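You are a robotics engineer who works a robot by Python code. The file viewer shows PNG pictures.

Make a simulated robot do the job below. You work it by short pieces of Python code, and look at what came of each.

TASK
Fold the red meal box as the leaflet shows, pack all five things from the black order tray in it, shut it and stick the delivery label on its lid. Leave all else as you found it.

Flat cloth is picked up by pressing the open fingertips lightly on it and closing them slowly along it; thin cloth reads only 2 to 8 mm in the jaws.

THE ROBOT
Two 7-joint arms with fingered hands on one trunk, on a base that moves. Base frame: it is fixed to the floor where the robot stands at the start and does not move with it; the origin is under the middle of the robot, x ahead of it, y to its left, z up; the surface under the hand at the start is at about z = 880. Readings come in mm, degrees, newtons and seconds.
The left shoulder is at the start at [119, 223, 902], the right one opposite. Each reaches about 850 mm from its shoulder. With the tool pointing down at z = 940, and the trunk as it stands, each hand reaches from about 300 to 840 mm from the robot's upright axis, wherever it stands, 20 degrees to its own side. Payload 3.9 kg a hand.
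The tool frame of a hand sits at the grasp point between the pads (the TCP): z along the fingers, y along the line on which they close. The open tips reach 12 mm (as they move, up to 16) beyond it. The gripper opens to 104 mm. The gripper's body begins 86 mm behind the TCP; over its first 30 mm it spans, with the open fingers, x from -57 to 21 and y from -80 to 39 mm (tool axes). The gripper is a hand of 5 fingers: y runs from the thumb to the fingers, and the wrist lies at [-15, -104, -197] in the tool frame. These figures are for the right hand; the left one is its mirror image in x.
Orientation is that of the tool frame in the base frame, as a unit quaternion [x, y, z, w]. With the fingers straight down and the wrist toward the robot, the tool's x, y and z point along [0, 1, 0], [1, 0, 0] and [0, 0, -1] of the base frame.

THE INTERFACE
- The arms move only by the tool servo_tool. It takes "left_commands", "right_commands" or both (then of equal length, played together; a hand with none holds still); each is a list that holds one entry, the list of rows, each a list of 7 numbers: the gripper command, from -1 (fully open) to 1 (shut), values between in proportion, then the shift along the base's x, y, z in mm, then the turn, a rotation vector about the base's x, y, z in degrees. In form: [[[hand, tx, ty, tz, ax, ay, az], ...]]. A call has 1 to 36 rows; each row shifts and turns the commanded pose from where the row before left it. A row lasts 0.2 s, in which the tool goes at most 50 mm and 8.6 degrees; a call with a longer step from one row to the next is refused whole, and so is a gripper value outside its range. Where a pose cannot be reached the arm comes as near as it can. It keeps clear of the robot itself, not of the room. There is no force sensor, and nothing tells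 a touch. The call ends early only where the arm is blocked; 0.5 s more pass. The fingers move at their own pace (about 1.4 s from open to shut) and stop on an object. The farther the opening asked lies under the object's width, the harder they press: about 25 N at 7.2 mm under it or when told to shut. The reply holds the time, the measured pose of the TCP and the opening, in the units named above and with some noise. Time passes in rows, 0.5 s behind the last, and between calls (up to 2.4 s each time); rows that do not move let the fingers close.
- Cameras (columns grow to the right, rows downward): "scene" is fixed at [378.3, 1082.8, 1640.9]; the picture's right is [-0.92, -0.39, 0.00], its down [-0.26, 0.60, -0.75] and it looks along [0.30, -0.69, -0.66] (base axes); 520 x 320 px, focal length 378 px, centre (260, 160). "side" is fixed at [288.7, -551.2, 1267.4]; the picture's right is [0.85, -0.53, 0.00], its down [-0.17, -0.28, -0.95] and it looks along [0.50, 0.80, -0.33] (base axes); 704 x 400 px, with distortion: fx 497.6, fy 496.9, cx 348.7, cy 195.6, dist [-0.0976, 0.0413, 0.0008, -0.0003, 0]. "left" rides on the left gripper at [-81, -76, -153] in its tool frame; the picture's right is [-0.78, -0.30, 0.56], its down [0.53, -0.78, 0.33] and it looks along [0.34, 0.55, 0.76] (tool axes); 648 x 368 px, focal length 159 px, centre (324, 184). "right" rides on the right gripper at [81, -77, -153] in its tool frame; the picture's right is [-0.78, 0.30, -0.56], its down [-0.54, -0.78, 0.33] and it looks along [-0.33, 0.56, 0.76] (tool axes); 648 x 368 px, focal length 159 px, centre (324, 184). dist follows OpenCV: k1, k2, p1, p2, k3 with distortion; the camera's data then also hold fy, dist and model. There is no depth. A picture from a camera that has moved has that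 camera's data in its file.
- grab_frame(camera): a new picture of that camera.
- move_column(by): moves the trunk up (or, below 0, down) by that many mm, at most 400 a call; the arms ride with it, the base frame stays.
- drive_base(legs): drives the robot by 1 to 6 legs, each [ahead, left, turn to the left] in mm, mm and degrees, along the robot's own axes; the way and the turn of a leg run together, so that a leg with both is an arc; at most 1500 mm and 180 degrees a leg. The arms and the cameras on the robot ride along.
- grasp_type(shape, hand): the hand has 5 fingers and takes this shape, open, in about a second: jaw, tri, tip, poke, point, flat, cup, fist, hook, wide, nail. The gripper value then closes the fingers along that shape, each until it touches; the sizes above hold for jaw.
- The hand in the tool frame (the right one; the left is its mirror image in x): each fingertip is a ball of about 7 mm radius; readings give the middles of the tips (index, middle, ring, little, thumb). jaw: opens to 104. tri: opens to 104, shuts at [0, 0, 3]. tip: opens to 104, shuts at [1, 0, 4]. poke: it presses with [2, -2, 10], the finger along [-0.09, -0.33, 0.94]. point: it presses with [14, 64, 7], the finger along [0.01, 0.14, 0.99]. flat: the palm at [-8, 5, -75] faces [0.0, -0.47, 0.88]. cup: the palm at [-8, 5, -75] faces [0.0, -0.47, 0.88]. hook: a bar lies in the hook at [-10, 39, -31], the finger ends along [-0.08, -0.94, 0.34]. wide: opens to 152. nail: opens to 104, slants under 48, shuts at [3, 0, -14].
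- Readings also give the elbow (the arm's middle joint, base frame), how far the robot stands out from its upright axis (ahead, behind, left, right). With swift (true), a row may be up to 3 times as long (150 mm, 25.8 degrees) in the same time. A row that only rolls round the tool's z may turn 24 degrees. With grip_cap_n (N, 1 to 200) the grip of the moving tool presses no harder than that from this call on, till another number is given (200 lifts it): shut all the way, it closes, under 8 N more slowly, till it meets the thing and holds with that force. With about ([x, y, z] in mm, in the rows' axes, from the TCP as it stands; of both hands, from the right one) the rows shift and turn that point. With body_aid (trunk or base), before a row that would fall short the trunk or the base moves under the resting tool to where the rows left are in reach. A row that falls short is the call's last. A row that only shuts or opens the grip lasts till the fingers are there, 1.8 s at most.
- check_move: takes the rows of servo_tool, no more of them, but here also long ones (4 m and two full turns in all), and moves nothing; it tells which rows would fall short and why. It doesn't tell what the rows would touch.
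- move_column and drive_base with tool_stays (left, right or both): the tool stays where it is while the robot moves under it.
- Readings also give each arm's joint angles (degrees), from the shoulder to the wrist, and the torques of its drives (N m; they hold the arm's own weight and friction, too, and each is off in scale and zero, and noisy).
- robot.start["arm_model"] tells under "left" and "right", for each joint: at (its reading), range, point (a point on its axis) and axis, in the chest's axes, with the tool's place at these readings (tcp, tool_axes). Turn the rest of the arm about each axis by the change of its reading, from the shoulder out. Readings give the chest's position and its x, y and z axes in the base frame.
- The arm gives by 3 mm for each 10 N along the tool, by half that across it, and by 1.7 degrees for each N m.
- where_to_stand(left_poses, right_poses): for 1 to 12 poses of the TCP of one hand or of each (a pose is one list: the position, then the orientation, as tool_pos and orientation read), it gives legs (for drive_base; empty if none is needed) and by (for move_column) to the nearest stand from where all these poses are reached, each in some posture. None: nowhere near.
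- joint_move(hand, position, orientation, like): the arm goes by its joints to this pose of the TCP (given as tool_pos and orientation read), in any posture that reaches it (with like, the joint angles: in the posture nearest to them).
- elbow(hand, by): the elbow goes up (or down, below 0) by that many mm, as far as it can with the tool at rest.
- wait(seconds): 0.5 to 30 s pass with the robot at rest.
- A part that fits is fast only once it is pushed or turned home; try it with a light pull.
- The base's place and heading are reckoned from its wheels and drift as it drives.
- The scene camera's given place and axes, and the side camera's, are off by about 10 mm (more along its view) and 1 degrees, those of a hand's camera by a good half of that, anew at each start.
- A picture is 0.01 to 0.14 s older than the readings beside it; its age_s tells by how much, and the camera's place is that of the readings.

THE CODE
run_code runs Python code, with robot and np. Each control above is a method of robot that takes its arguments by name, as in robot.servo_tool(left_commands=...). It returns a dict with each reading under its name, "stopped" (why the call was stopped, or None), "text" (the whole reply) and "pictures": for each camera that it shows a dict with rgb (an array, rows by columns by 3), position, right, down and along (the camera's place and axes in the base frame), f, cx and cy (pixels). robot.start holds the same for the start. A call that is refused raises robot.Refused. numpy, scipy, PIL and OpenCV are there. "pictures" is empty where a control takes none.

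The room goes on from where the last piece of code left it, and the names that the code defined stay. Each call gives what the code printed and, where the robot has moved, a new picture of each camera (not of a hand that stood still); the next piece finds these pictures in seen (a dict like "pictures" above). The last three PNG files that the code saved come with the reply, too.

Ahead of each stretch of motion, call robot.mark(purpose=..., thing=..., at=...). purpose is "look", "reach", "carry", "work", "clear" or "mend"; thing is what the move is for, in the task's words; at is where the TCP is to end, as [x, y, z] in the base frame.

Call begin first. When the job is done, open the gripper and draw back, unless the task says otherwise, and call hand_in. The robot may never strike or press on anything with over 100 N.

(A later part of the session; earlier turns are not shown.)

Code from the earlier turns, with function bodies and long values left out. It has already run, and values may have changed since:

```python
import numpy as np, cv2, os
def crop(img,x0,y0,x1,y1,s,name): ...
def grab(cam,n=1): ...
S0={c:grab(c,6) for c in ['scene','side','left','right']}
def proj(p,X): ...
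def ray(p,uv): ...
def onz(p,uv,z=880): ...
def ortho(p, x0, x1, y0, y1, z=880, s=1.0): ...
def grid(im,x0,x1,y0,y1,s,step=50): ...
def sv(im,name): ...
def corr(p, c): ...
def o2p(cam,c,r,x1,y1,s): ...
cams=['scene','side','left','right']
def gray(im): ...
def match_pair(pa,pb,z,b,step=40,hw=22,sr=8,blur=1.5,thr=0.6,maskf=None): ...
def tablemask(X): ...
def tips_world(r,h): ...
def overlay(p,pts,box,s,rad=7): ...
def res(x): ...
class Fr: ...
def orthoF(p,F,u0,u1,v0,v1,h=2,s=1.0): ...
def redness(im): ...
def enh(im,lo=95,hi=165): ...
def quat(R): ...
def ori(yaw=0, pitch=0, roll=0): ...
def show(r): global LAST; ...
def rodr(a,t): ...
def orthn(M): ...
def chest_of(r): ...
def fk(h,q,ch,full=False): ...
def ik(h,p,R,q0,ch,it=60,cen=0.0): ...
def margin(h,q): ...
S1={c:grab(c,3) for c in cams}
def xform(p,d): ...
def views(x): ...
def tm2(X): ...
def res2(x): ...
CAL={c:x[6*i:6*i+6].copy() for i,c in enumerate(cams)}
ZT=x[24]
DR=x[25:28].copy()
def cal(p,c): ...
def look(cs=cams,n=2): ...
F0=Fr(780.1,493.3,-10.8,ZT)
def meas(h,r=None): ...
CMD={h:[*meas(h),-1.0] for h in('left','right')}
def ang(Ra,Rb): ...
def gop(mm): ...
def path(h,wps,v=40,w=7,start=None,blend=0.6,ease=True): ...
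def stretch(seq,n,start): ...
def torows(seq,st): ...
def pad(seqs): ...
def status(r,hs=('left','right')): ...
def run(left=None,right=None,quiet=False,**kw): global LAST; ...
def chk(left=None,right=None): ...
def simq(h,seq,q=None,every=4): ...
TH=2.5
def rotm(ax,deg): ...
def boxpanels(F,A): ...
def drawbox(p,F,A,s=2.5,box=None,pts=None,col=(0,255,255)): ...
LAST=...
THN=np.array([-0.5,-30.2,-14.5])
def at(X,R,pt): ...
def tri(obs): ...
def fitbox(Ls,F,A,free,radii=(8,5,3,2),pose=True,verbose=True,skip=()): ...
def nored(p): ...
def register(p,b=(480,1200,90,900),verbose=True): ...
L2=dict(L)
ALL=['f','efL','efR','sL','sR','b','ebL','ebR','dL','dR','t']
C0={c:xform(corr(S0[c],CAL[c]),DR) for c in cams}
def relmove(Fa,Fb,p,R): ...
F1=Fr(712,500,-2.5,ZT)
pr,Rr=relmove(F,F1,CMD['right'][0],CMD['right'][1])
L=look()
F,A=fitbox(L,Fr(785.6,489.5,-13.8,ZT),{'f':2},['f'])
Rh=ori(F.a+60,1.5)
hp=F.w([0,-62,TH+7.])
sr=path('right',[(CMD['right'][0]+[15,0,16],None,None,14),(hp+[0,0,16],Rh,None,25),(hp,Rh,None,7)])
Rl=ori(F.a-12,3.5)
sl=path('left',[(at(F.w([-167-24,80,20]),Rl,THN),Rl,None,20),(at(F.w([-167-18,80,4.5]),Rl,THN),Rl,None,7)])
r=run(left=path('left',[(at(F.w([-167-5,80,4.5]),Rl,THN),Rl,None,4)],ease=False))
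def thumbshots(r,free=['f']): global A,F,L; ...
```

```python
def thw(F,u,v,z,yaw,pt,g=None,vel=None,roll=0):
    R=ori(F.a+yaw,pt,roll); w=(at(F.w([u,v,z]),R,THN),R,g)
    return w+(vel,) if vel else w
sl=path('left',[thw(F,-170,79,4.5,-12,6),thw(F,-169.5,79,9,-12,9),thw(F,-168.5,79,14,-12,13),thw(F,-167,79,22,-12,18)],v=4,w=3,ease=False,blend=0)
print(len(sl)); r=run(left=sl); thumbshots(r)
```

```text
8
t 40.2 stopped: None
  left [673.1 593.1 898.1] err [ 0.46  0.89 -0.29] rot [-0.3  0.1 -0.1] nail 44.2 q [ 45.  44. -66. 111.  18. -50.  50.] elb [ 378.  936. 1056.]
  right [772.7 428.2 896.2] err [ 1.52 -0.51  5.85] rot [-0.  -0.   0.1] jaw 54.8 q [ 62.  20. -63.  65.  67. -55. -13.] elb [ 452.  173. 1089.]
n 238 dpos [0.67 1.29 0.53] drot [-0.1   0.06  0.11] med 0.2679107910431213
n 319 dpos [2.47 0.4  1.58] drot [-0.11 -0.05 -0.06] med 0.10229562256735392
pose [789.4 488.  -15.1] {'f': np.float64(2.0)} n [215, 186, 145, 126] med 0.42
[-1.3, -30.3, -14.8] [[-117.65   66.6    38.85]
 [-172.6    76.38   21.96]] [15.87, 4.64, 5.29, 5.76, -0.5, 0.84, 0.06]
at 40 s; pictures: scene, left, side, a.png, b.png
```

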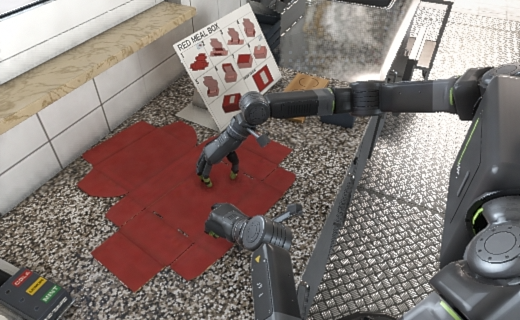

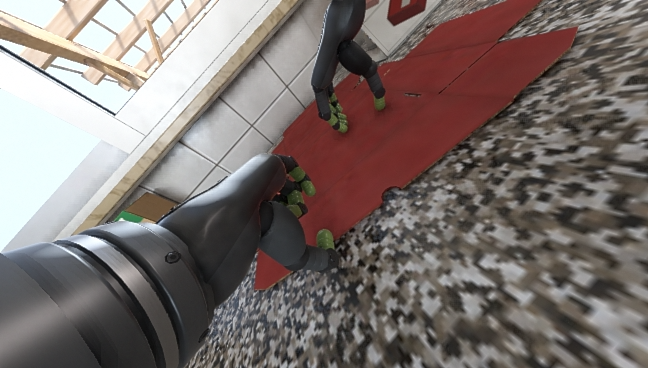

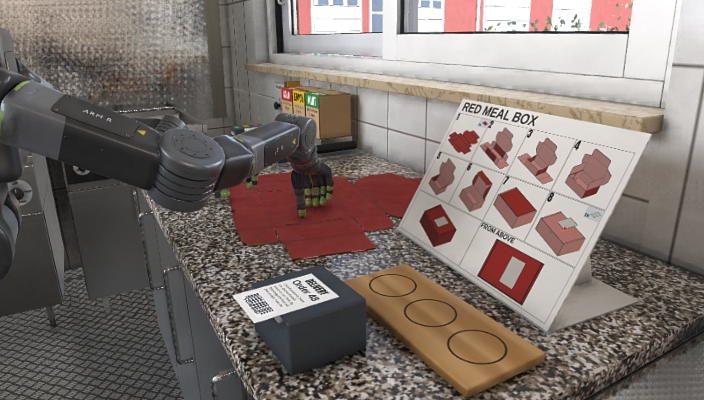

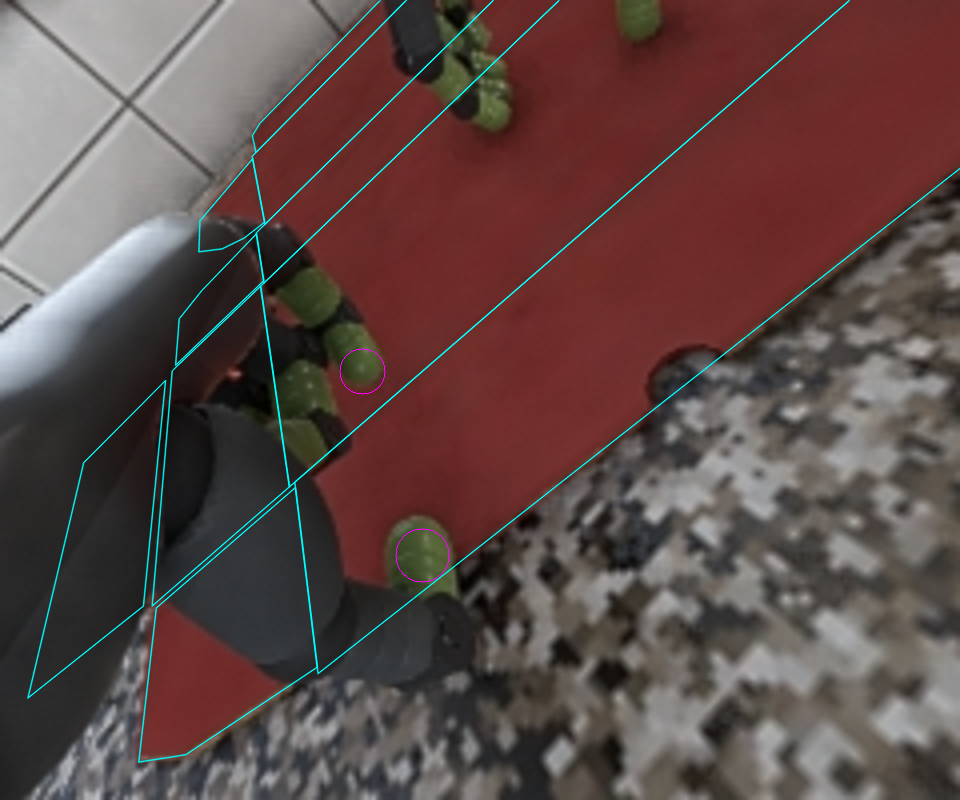

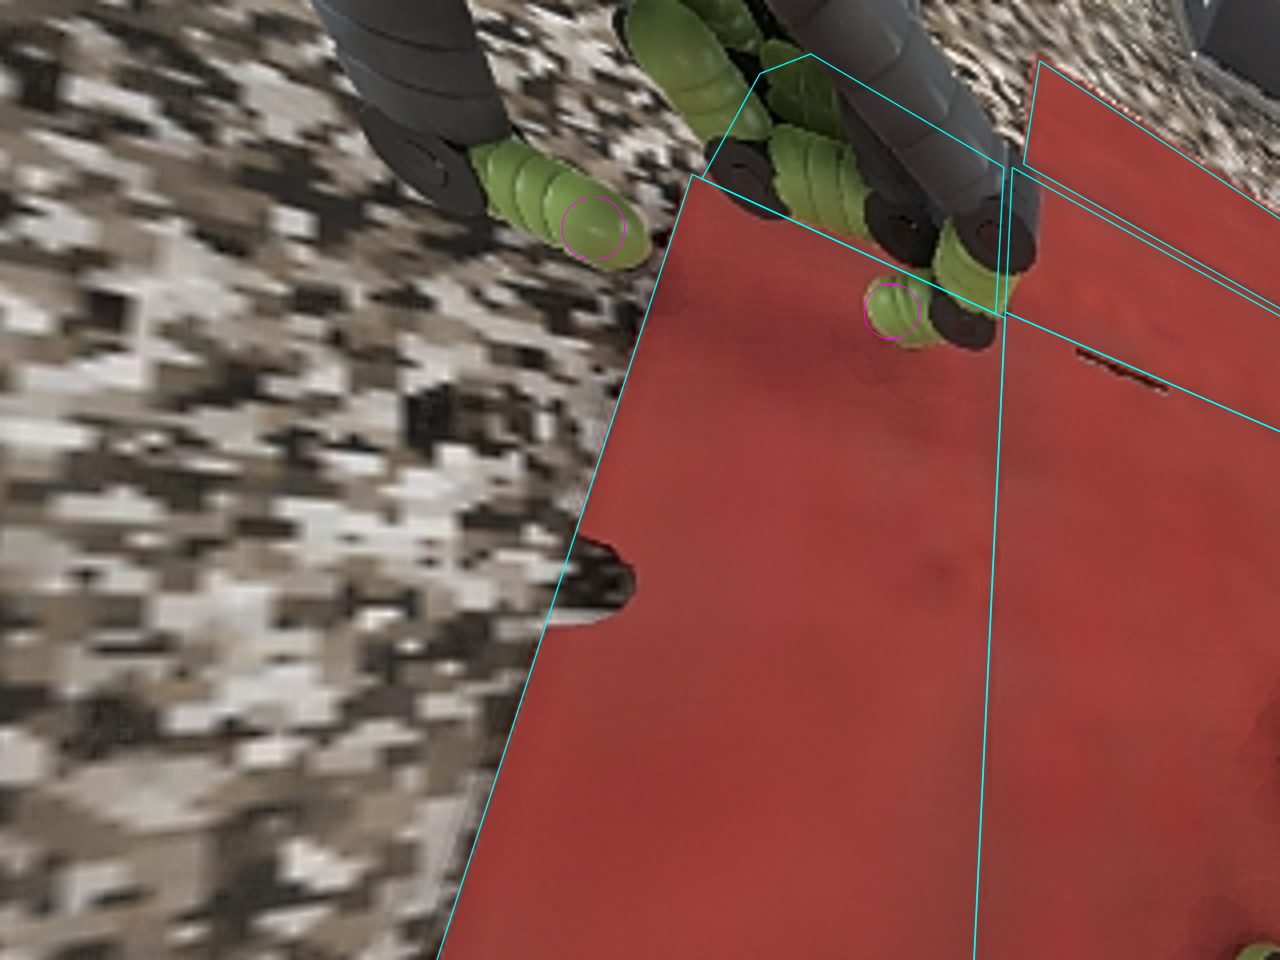

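```python
Rh=ori(F.a+72,0); hp=F.w([-2,-92,20])
robot.mark(purpose='reach',thing='base of the red meal box',at=F.w([-2,-92,0]).tolist())
r=run(right=path('right',[(CMD['right'][0]+[0,0,13],None,None,12),(hp,Rh,-1,20)]))
r=robot.grasp_type(shape='wide',hand='right'); LAST=r; CMD['right'][2]=-1.0
print(r['right_fingertips'],r['right_opening']); print(F.l(tips_world(r,'right')))
L=look(['left'])
u=proj(L['left'],hp)[0].astype(int)
sv(drawbox(L['left'],None,A,8,box=(u[0]-80,u[1]-70,u[0]+80,u[1]+50),pts=tips_world(r,'right')),'a.png')
```

```text
t 41.8 stopped: None
  left [673.2 593.1 898.1] err [ 0.56  0.89 -0.29] rot [-0.2  0.3 -0.1] nail 44.2 q [ 45.  44. -66. 111.  18. -50.  50.] elb [ 377.  935. 1056.]
  right [764.9 400.2 900.3] err [ 1.37  0.55 -0.55] rot [ 0.1 -0.1 -0.1] jaw 98.5 q [ 63.  23. -61.  63.  77. -60. -30.] elb [ 451.  158. 1093.]
[[5.9, 82.1, -12.4], [-10.6, 81.7, -11.8], [-27.6, 81.5, -14.4], [-44.9, 75.8, -36.7], [1.5, -83.5, -14.1]] 149.8
[[  18.88  -11.09   32.15]
 [  34.44  -16.59   31.57]
 [  50.53  -22.06   34.19]
 [  65.16  -32.89   56.5 ]
 [ -28.34 -169.88   33.44]]
at 43 s; pictures: scene, right, side, a.png
```

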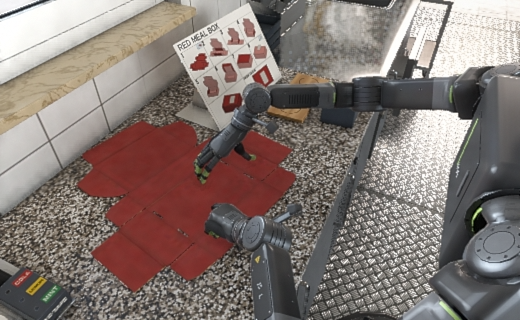

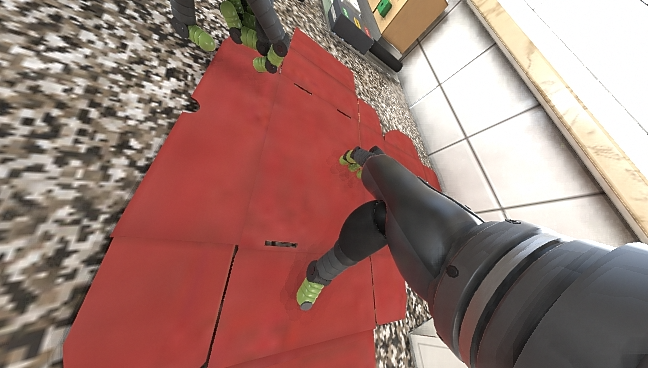

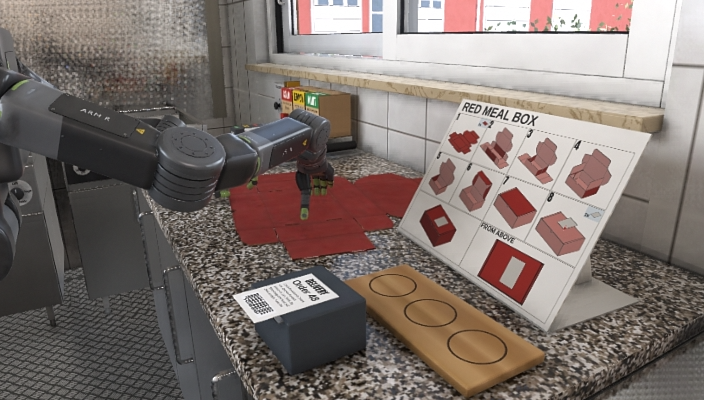

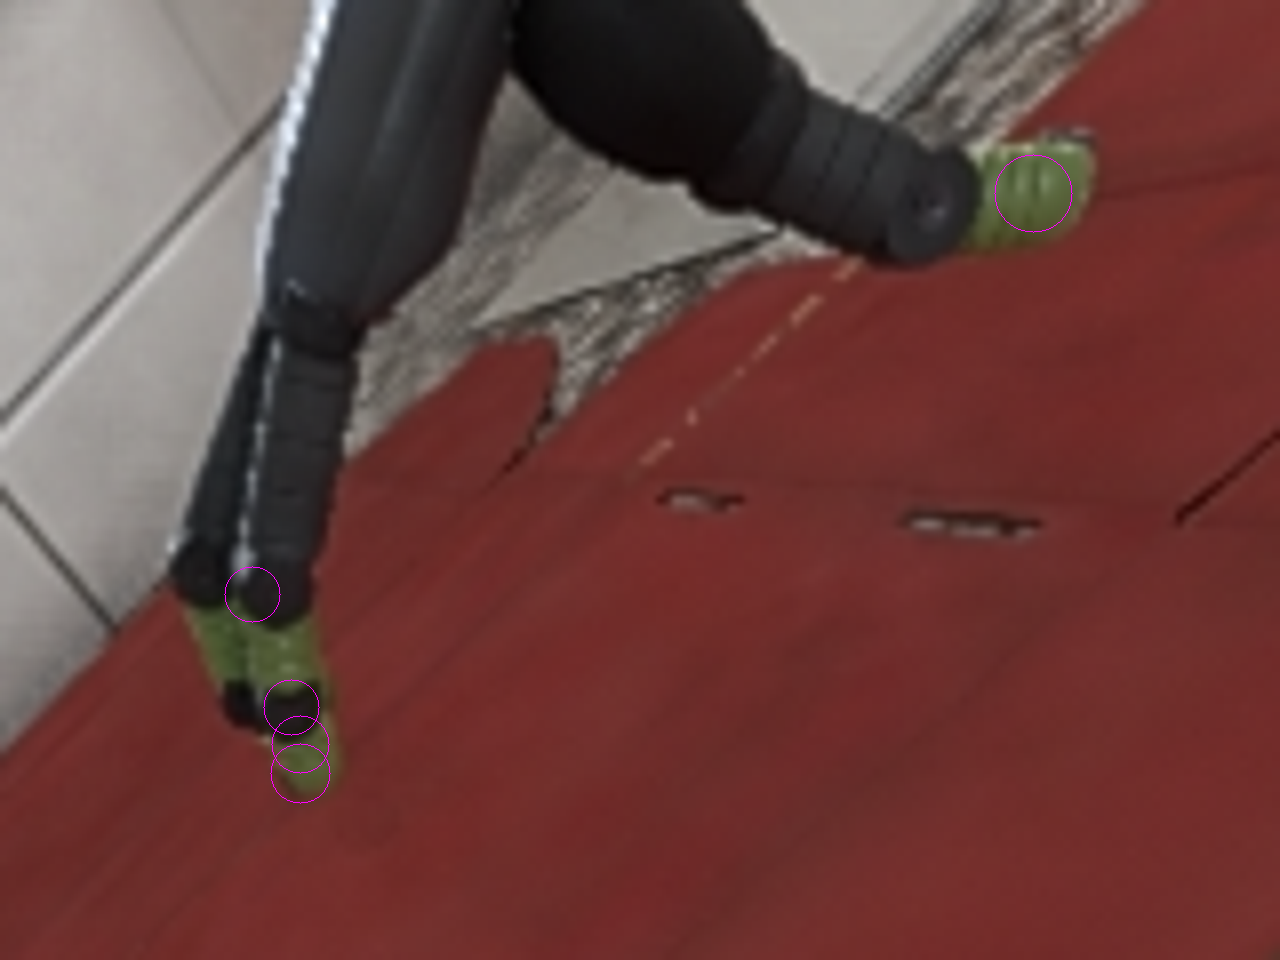

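```python
hp=F.w([-2,-92,-5.5]); Rh=ori(F.a+72,-0.4)
r=run(right=path('right',[(hp+[0,0,8],Rh,None,12),(hp,Rh,None,6)],ease=False))
print(F.l(tips_world(r,'right')),r['right_opening'])
F1=Fr(616,500,-2.4,ZT)
pr,Rr=relmove(F,F1,hp,Rh)
sr=path('right',[(pr,Rr,None,16)])
sl=path('left',[thw(F,-200,85,35,-10,15),thw(F1,-195,60,25,-35,22)],v=20)
sl=stretch(sl,len(sr),CMD['left'])
simq('left',sl); simq('right',sr); chk(left=sl,right=sr)
```

```text
t 43.8 stopped: None
  left [672.8 593.  898.2] err [ 0.16  0.79 -0.19] rot [-0.2  0.3 -0.1] nail 44.2 q [ 45.  44. -66. 111.  18. -50.  50.] elb [ 377.  935. 1056.]
  right [763.3 397.9 876.6] err [-0.23 -1.75  1.25] rot [ 0.2 -0.2 -0. ] wide 152.0 q [ 62.  22. -63.  60.  78. -57. -32.] elb [ 449.  167. 1088.]
[[  17.65  -13.8     9.89]
 [  34.47  -18.34    9.7 ]
 [  50.63  -22.96   13.31]
 [  65.54  -34.3    33.83]
 [ -26.34 -173.64   10.61]] 152.0
0 [662. 599. 903.] [ 43.  45. -63. 113.  20. -52.  48.] 0.0 0.0 elb [ 368.  937. 1054.]
4 [576. 586. 907.] [ 29.  48. -57. 129.  13. -57.  47.] 0.0 0.0 elb [ 318.  951. 1030.]
8 [486. 559. 905.] [ 13.  47. -56. 141.  -1. -58.  45.] 0.0 0.0 elb [ 259.  950. 1000.]
9 [463. 552. 904.] [  9.  46. -56. 142.  -5. -57.  44.] 4.5 0.2 elb [244. 948. 994.]
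10 [451. 548. 904.] [  7.  46. -57. 142.  -8. -55.  44.] 9.8 0.4 elb [236. 947. 991.]
0 [756. 400. 875.] [ 60.  22. -61.  62.  76. -59. -32.] 0.0 0.0 elb [ 444.  165. 1080.]
4 [695. 403. 875.] [ 54.  28. -58.  79.  73. -61. -28.] 0.0 0.0 elb [ 414.  130. 1060.]
8 [633. 407. 875.] [ 50.  35. -60.  93.  72. -62. -24.] 0.0 0.0 elb [ 387.   99. 1054.]
10 [610. 408. 875.] [ 49.  37. -60.  98.  72. -62. -23.] 0.0 0.0 elb [ 378.   89. 1054.]
11 rows: every row is in reach
left fingertips at the last pose, as now bent (base frame): [[467.0, 534.0, 928.0], [439.0, 568.0, 946.0], [445.0, 585.0, 952.0], [449.0, 596.0, 958.0], [424.0, 568.0, 906.0]]
right fingertips at the last pose, as now bent (base frame): [[633.0, 488.0, 889.0], [649.0, 483.0, 889.0], [665.0, 477.0, 892.0], [681.0, 466.0, 913.0], [582.0, 330.0, 891.0]]
at 44 s; pictures: scene, right, side
```

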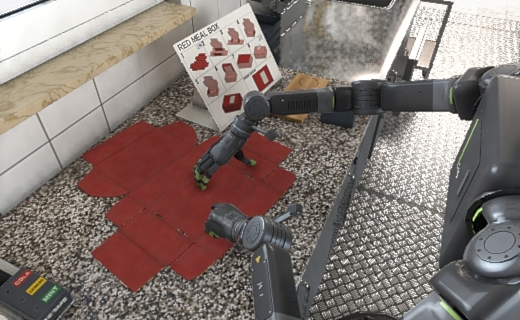

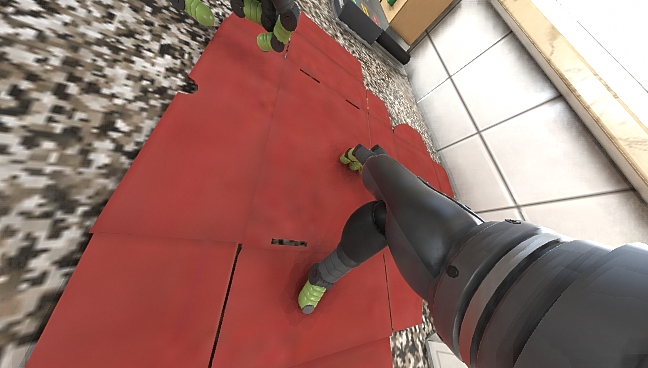

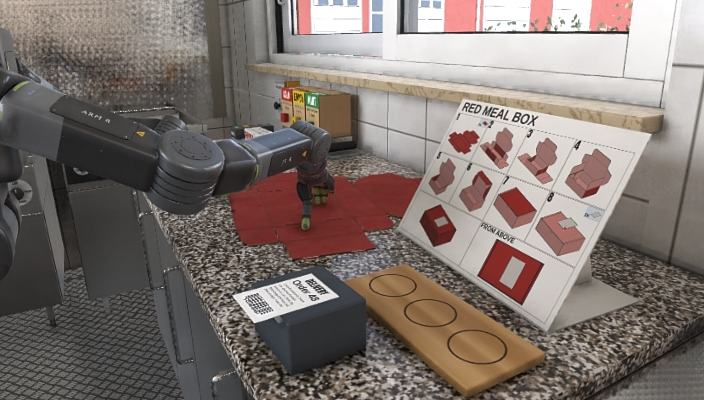

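```python
robot.mark(purpose='carry',thing='red meal box',at=pr.tolist())
sr=path('right',[(hp+[-1,0,-1.5],Rh,None,2),(pr+[0,0,-1.5],Rr,None,16)],blend=0.3)
sl=path('left',[thw(F,-200,85,35,-10,15),thw(F1,-192,45,22,-35,20)],v=20)
sl=stretch(sl,len(sr),CMD['left'])
r=run(left=sl,right=sr)
L=look(); F,A=fitbox(L,F1,A,['f'],radii=(12,8,5,3,2))
print(F.l(tips_world(LAST,'left'))[[0,4]],F.l(tips_world(LAST,'right')))
sv(drawbox(L['side'],F,A,2.2),'a.png'); sv(drawbox(L['right'],F,A,2.4),'b.png')
```

```text
t 46.7 stopped: None
  left [452.5 531.1 900.5] err [-0.34 -2.05  0.95] rot [ 0.3 -0.1  0.1] nail 44.2 q [ 26.  46. -76. 143. -10. -65.  57.] elb [ 306.  943. 1012.]
  right [611.5 407.9 876.2] err [ 1.35 -0.26  2.35] rot [ 0.7 -0.7 -0.5] wide 152.0 q [ 52.  39. -65.  99.  74. -57. -22.] elb [ 381.   82. 1070.]
pose [665.4 503.3  -2.3] {'f': np.float64(2.0)} n [15, 39, 14, 21] med 0.67
[[-196.47    6.22   41.98]
 [-242.05   37.39   23.23]] [[ -30.02  -17.88   10.37]
 [ -13.38  -22.4     8.79]
 [   2.85  -27.38   14.01]
 [  17.46  -39.03   34.56]
 [ -77.75 -176.54    9.36]]
at 47 s; pictures: scene, right, left, side, a.png, b.png
```

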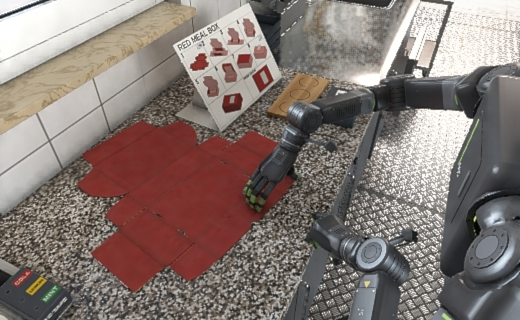

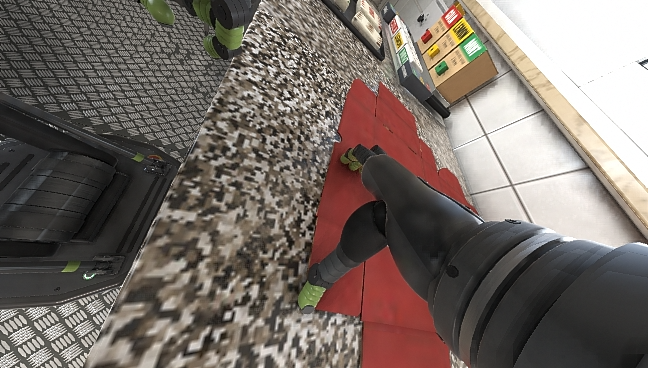

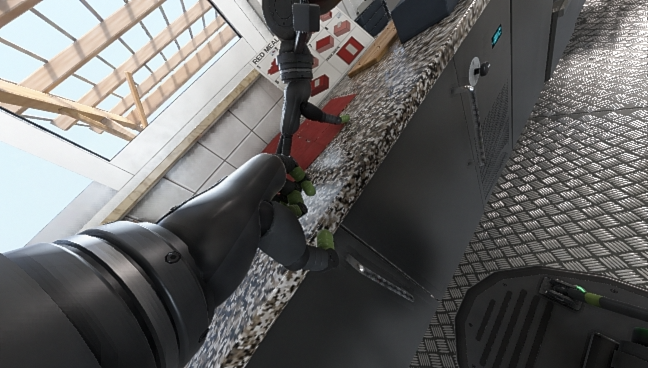

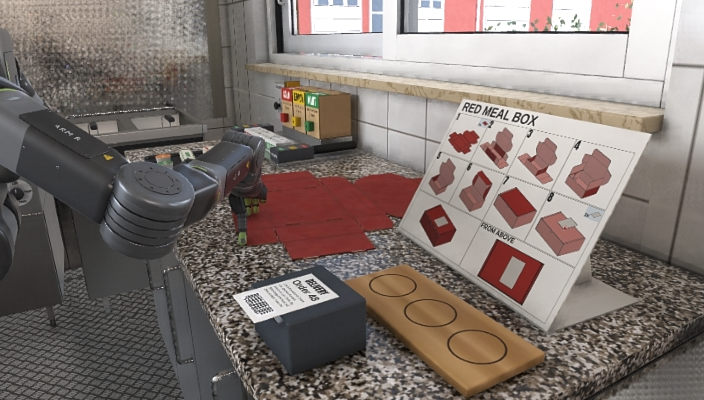

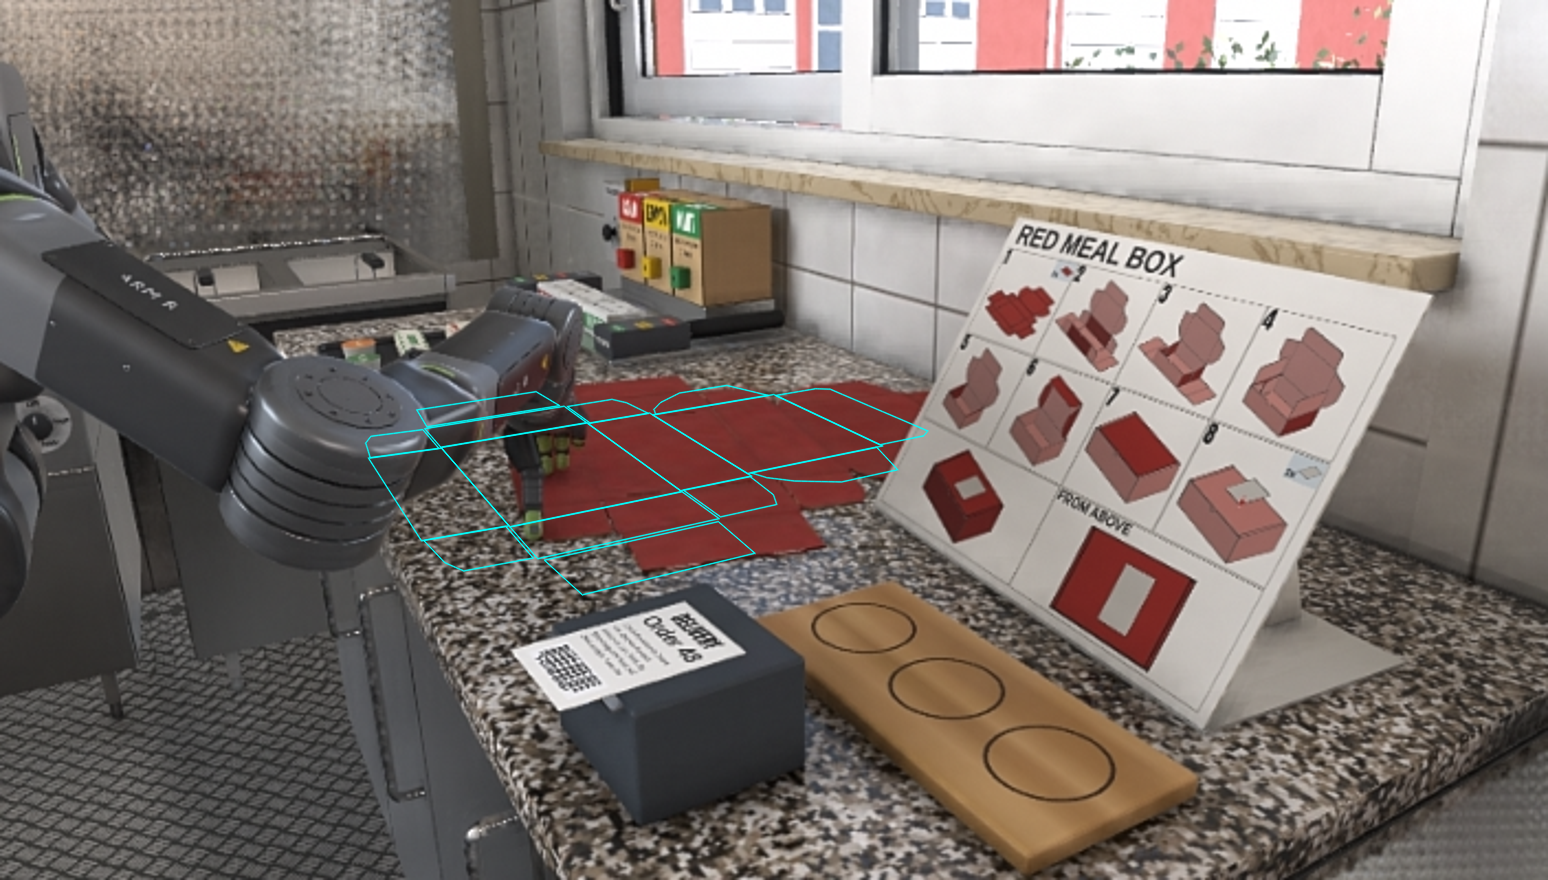

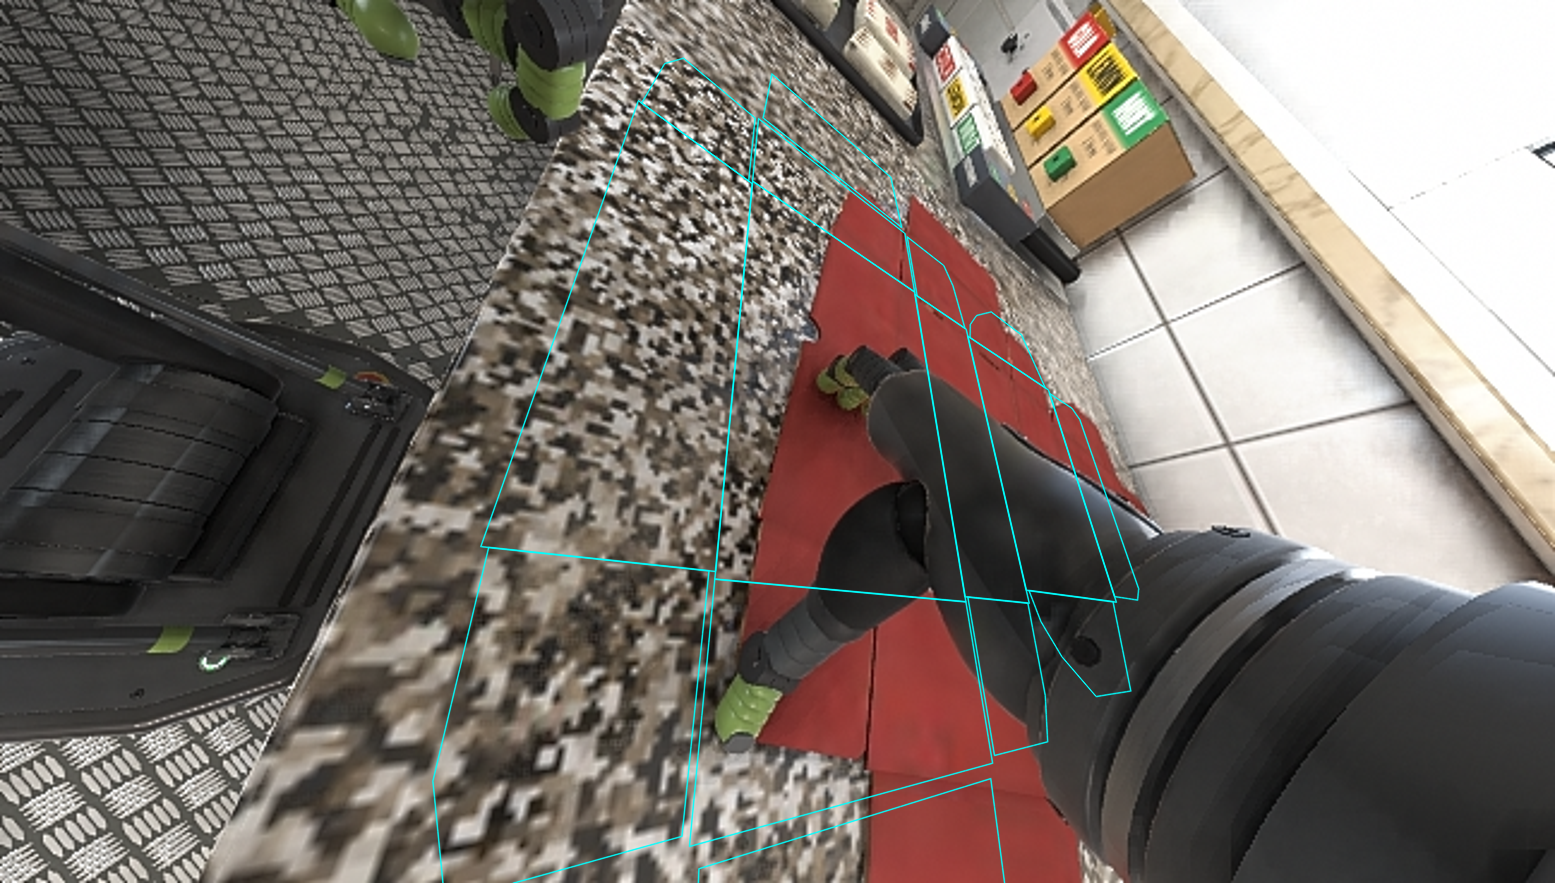

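```python
L=look(n=3); F,A=fitbox(L,Fr(789.4,488,-15.1,ZT),{'f':1},['f'],radii=(5,3,2))
print(F.l(tips_world(LAST,'right')))
a=drawbox(L['right'],None,A,14,box=(285,265,340,325),pts=tips_world(LAST,'right')[[4]])
b_=drawbox(L['right'],None,A,7,box=(130,0,260,120),pts=tips_world(LAST,'left')[[0,4]])
sv(np.hstack([a,b_]),'a.png')
a=drawbox(L['left'],None,A,14,box=(285,160,345,220),pts=tips_world(LAST,'left')[[0]])
b_=drawbox(L['left'],None,A,14,box=(295,220,355,280),pts=tips_world(LAST,'left')[[4]])
sv(np.hstack([a,b_]),'b.png')
```

```text
pose [789.8 487.7 -15. ] {'f': np.float64(0.0)} n [226, 157, 71, 144] med 0.37
[[-149.52  -41.25   10.37]
 [-132.3   -41.99    8.79]
 [-115.37  -43.27   14.01]
 [ -98.55  -51.41   34.56]
 [-161.09 -206.53    9.36]]
at 47 s; pictures: a.png, b.png
```

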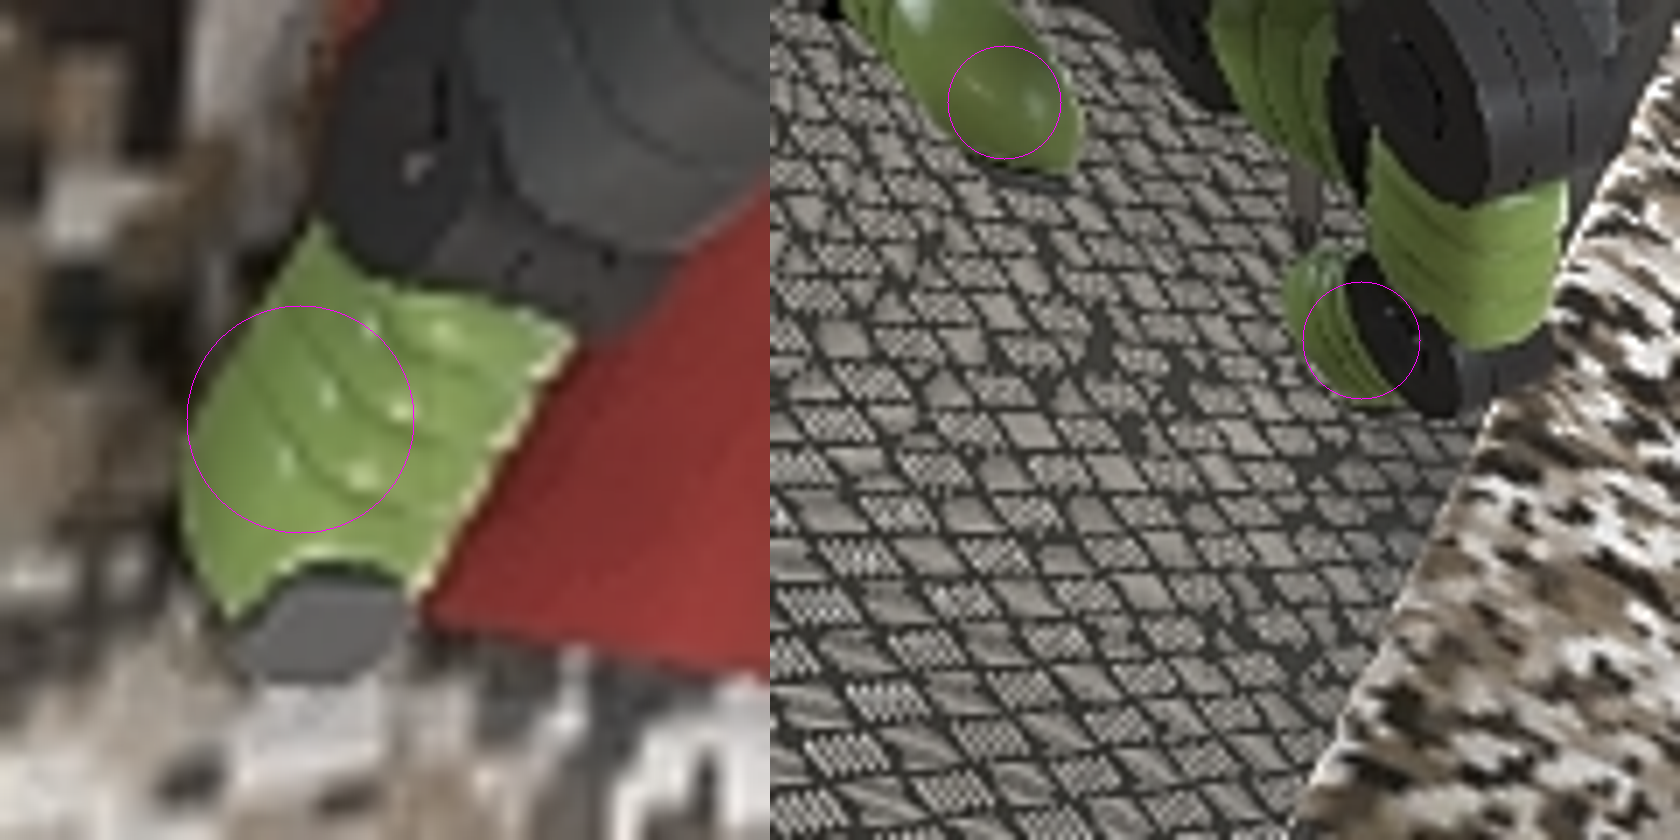

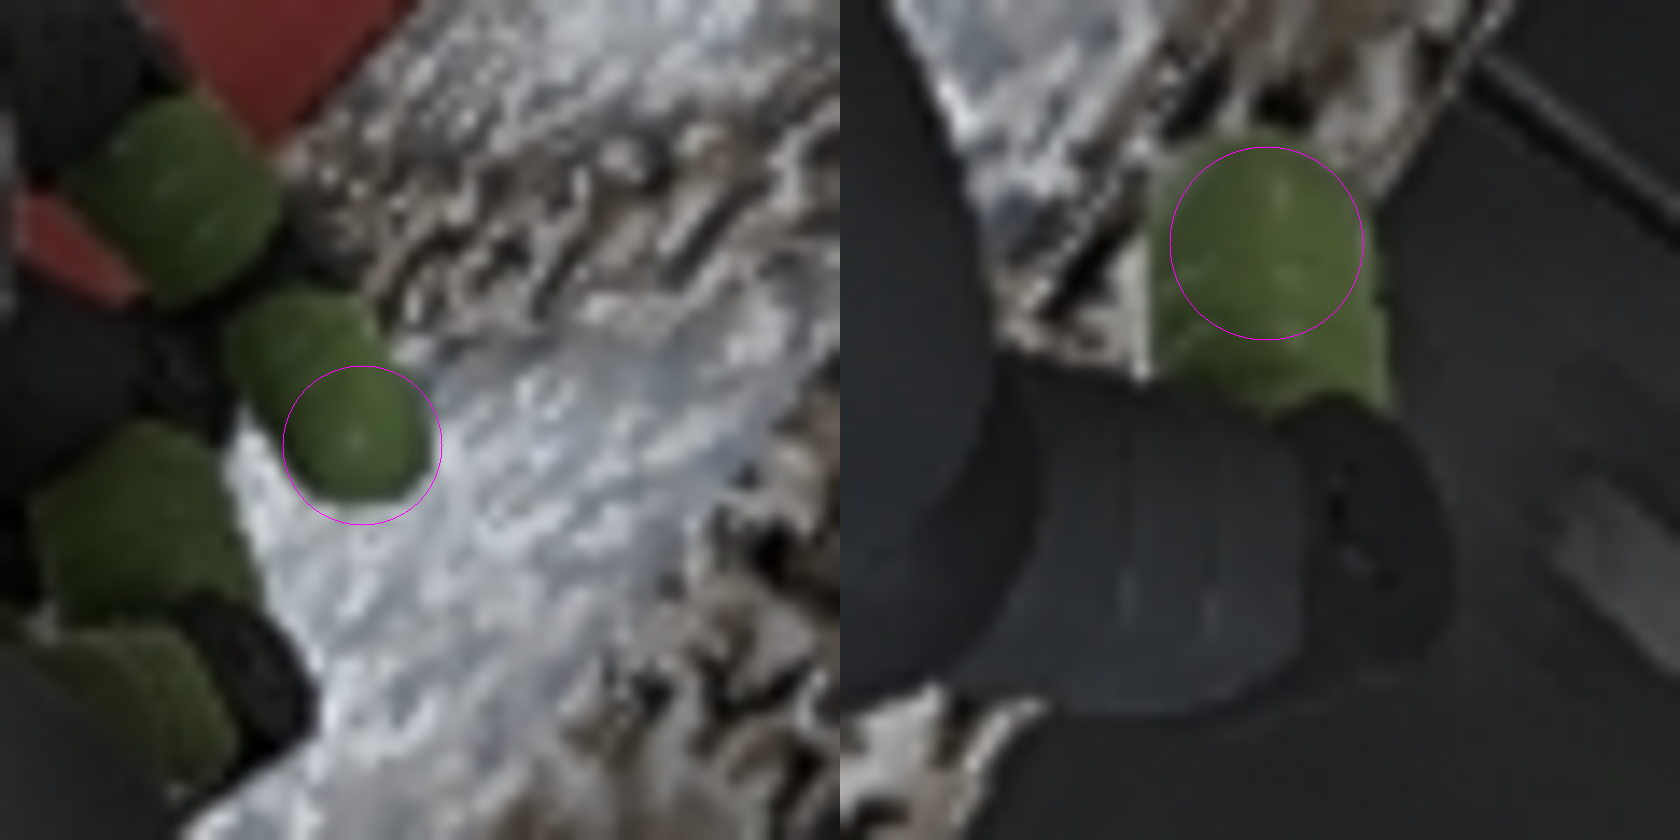

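```python
IDN=np.array([-1.2,29.1,-14.2]); MJ=np.array([-10.4,34.5,4.0])
def tw(F,pt,u,v,z,yaw,pitch,g=None,vel=None,roll=0):
    R=ori(F.a+yaw,pitch,roll); w=(at(F.w([u,v,z]),R,pt),R,g)
    return w+(vel,) if vel else w
robot.mark(purpose='reach',thing='side wings of the red meal box',at=tw(F,MJ,98,-262,7.5,0,-6)[0].tolist())
r=run(right=path('right',[(CMD['right'][0]+[6,-4,38],None,None,25)]))
r=robot.grasp_type(shape='jaw',hand='right'); LAST=r
sr=path('right',[tw(F,MJ,90,-258,40,0,-6,gop(55)),tw(F,MJ,98,-262,20,0,-6,None,15),tw(F,MJ,98,-262,7.5,0,-6,None,7)])
sl=path('left',[tw(F,IDN,-150,90,60,-10,5),tw(F,IDN,85,258,45,0,-6),tw(F,IDN,98,262,20,0,-6,None,15),tw(F,IDN,98,262,7,0,-6,None,7)],v=45)
simq('left',sl); simq('right',sr); chk(left=sl,right=sr)
```

```text
t 47.6 stopped: None
  left [453.  531.2 901. ] err [ 0.16 -1.95  1.45] rot [ 0.2 -0.   0.1] nail 44.2 q [ 26.  46. -76. 143. -10. -65.  57.] elb [ 306.  943. 1012.]
  right [615.1 403.4 912. ] err [-1.05 -0.76  0.15] rot [ 0.  -0.2 -0.1] wide 151.6 q [ 56.  40. -64. 101.  77. -62. -21.] elb [ 387.   76. 1084.]
0 [473. 543. 902.] [ 25.  47. -70. 141.  -3. -63.  53.] 0.1 0.0 elb [ 302.  947. 1014.]
4 [631. 620. 922.] [ 44.  46. -57. 118.  35. -65.  40.] 0.0 0.0 elb [ 370.  944. 1064.]
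8 [797. 683. 919.] [ 61.  33. -58.  73.  53. -61.  16.] 0.0 0.0 elb [ 446.  881. 1098.]
11 [910. 723. 910.] [ 73.  14. -56.  24.  60. -55.  -9.] 32.4 1.2 elb [ 501.  777. 1144.]
12 [919. 724. 898.] [ 72.  14. -59.  24.  62. -54.  -8.] 45.5 1.5 elb [ 500.  777. 1138.]
13 [923. 724. 887.] [ 72.  14. -61.  24.  63. -52.  -8.] 53.1 1.6 elb [ 498.  777. 1133.]
14 [923. 724. 880.] [ 71.  14. -63.  24.  65. -51.  -8.] 56.0 1.5 elb [ 497.  778. 1131.]
15 [923. 724. 877.] [ 71.  14. -65.  24.  67. -50.  -7.] 57.7 1.4 elb [ 497.  779. 1130.]
0 [623. 397. 913.] [ 55.  39. -63. 100.  75. -62. -18.] 0.0 0.0 elb [ 389.   77. 1082.]
4 [675. 343. 918.] [ 56.  41. -61.  96.  63. -63.   6.] 0.0 0.0 elb [ 385.   69. 1089.]
8 [726. 290. 923.] [ 59.  40. -61.  88.  52. -67.  29.] 0.0 0.0 elb [ 398.   76. 1099.]
12 [777. 237. 926.] [ 65.  34. -62.  74.  44. -74.  48.] 0.0 0.0 elb [ 425.  101. 1113.]
16 [786. 228. 896.] [ 63.  32. -62.  68.  42. -70.  46.] 0.0 0.0 elb [ 426.  110. 1102.]
17 rows: left hand would fall short: row 12, 13, 14 (row 12: the arm is stretched; short by 21.0 mm and 1.0 degrees; the last pose is in reach with the trunk moved by -150.0 mm; with body_aid the robot looks for a place from which the rows are in reach)
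left fingertips at the last pose, as now bent (base frame): [[952.0, 715.0, 888.0], [926.0, 733.0, 924.0], [928.0, 749.0, 933.0], [931.0, 760.0, 940.0], [896.0, 731.0, 895.0]]
right fingertips at the last pose, as now bent (base frame): [[846.0, 218.0, 887.0], [841.0, 202.0, 886.0], [840.0, 184.0, 890.0], [835.0, 169.0, 910.0], [729.0, 245.0, 900.0]]
at 49 s; pictures: scene, right, side
```

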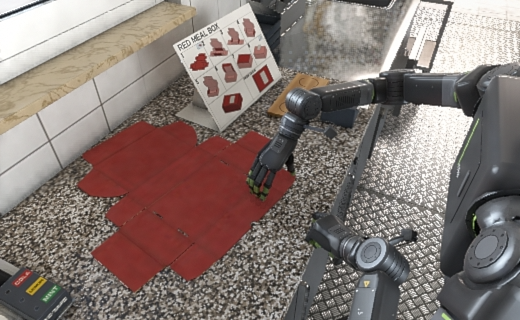

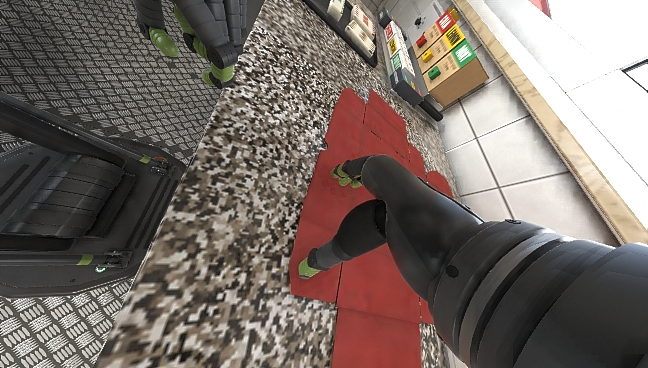

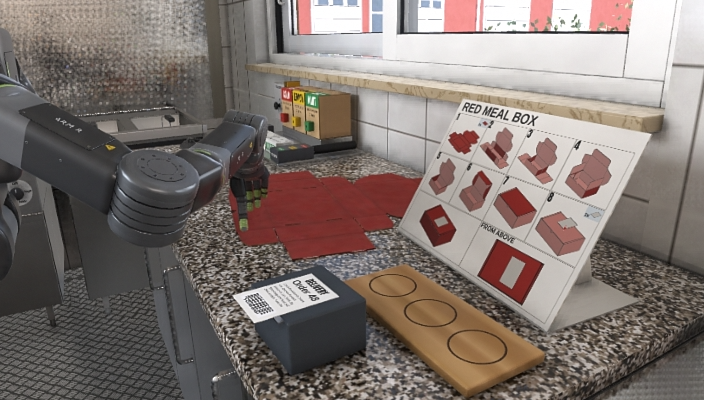

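```python
r=robot.grasp_type(shape='point',hand='left'); LAST=r; print(r['left_fingertips'],r['left_opening']); CMD['left'][2]=-1.0
PT=np.array(r['left_fingertips'][0])
sl=path('left',[tw(F,PT,-120,90,55,-10,12),tw(F,PT,85,255,40,5,10),tw(F,PT,97,258,20,5,10,None,15),tw(F,PT,97,258,6,5,10,None,7)],v=45)
simq('left',sl); chk(left=sl,right=sr)
```

```text
[[-14.0, 65.9, -2.1], [10.0, -7.7, -52.2], [25.0, -10.5, -56.9], [37.8, -11.0, -62.2], [-19.0, 33.6, -27.2]] 0.1
0 [471. 544. 901.] [ 24.  47. -70. 141.  -4. -62.  54.] 0.1 0.0 elb [ 298.  949. 1015.]
4 [616. 629. 917.] [ 36.  51. -55. 123.  27. -57.  42.] 0.0 0.0 elb [ 333.  965. 1057.]
8 [771. 695. 913.] [ 49.  42. -52.  90.  40. -52.  28.] 0.0 0.0 elb [ 394.  924. 1067.]
12 [886. 737. 892.] [ 60.  26. -50.  49.  47. -42.   9.] 0.0 0.0 elb [ 459.  843. 1085.]
15 [889. 737. 873.] [ 59.  23. -48.  45.  47. -40.   5.] 0.0 0.0 elb [ 460.  831. 1078.]
17 rows: every row is in reach
left fingertips at the last pose, as now bent (base frame): [[948.0, 712.0, 885.0], [874.0, 749.0, 925.0], [872.0, 765.0, 929.0], [875.0, 776.0, 935.0], [913.0, 714.0, 906.0]]
right fingertips at the last pose, as now bent (base frame): [[844.0, 218.0, 887.0], [840.0, 202.0, 886.0], [837.0, 185.0, 889.0], [833.0, 171.0, 909.0], [729.0, 243.0, 901.0]]
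at 50 s; pictures: scene, right, left, side
```

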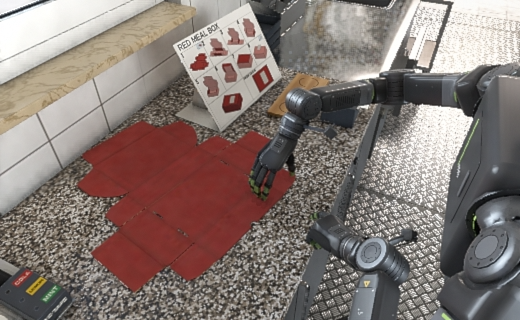

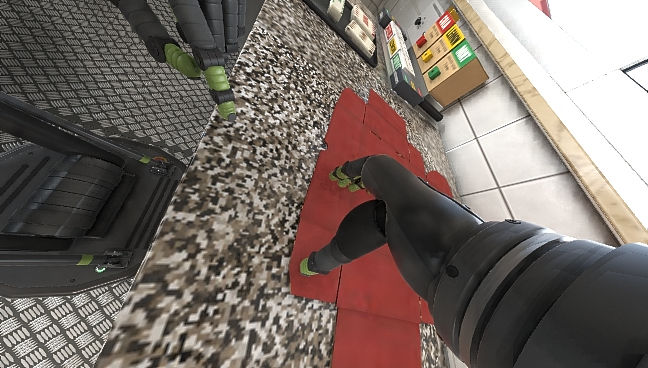

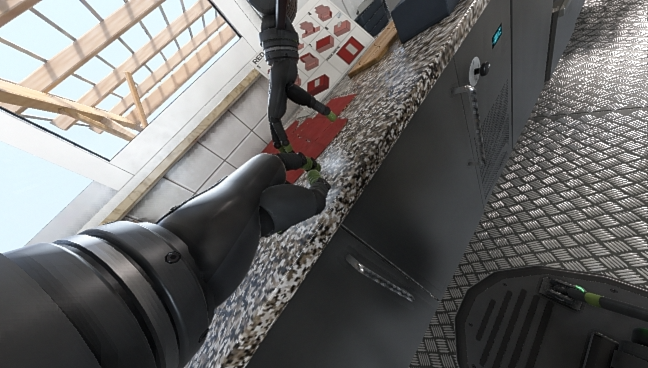

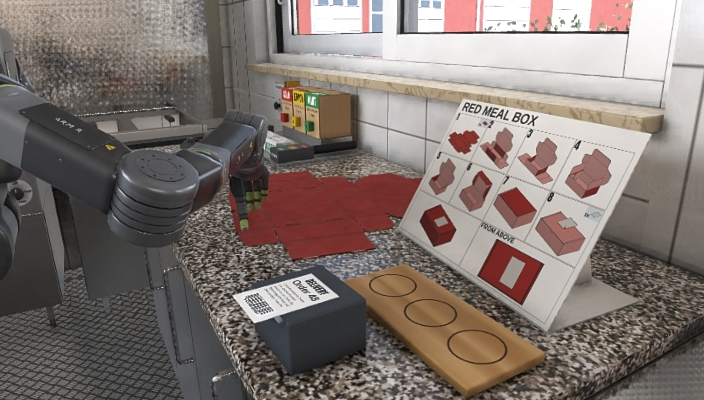

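```python
sl=path('left',[tw(F,PT,-120,90,55,-10,12),tw(F,PT,85,255,40,5,10),tw(F,PT,97,258,20,5,10,None,15),tw(F,PT,97,258,6.5,5,10,None,7)],v=45)
r=run(left=sl,right=sr)
print(F.l(tips_world(r,'left'))[0],F.l(tips_world(r,'right')))
F1=Fr(616,500,-2.4,ZT)
def Fmix(Fa,Fb,t): return Fr(*(Fa.o[:2]*(1-t)+Fb.o[:2]*t),Fa.a*(1-t)+Fb.a*t,ZT)
Fm=Fmix(F,F1,0.3)
robot.mark(purpose='carry',thing='red meal box',at=tw(F1,MJ,89,-262,7.5,0,-6)[0].tolist())
sl=path('left',[tw(F,PT,88,258,6.5,5,10,None,8),tw(Fm,PT,88,258,6.5,5,10)],v=16); sr=path('right',[tw(F,MJ,89,-262,7.5,0,-6,None,8),tw(Fm,MJ,89,-262,7.5,0,-6)],v=10)
sr=stretch(sr,len(sl),CMD['right'])
r=run(left=sl,right=sr)
L=look(); Fn,An=fitbox(L,Fm,A,['sL','sR'],radii=(12,8,5,3,2)); print(Fm.o,Fm.a)
print(Fn.l(tips_world(r,'left'))[0],Fn.l(tips_world(r,'right')))
sv(drawbox(L['side'],Fn,An,2.2),'a.png')
```

```text
t 55.9 stopped: None
  left [889.9 734.2 874.6] err [ 0.64 -2.58  0.76] rot [ 0.1 -0.1  0. ] point 0.1 q [ 64.  27. -66.  47.  54. -36.  14.] elb [ 468.  849. 1103.]
  right [786.  226.3 895.3] err [-0.46 -1.82 -0.63] rot [-0.1 -0.2  0.1] jaw 55.5 q [ 61.  32. -59.  69.  40. -71.  46.] elb [ 420.  110. 1096.]
[ 96.05 255.17   4.61] [[  98.75 -247.69    7.01]
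 [  97.77 -264.49    6.92]
 [  99.22 -280.19   10.9 ]
 [ 102.51 -296.18   23.04]
 [  27.95 -254.07   15.41]]
t 57.8 stopped: None
  left [812.3 747.7 875. ] err [ 0.67 -0.55  1.16] rot [-0.1 -0.4  0. ] point 95.9 q [ 56.  42. -65.  77.  37. -44.  40.] elb [ 414.  925. 1088.]
  right [742.5 233.6 895.6] err [-0.16 -0.3  -0.33] rot [-0.3  0.1  0. ] jaw 55.9 q [ 57.  39. -58.  83.  40. -73.  48.] elb [ 395.   83. 1088.]
pose [737.2 489.2 -10.2] {'sL': np.float64(1.8), 'sR': np.float64(0.6)} n [220, 142, 88, 71] med 0.56
[737.65 491.42 880.85] -11.2405016730934
[ 89.3  258.31   4.99] [[  85.34 -245.54    7.17]
 [  84.04 -262.32    7.15]
 [  85.2  -278.03   11.19]
 [  88.22 -294.02   23.39]
 [  14.46 -250.52   15.84]]
at 58 s; pictures: scene, right, left, side, a.png
```

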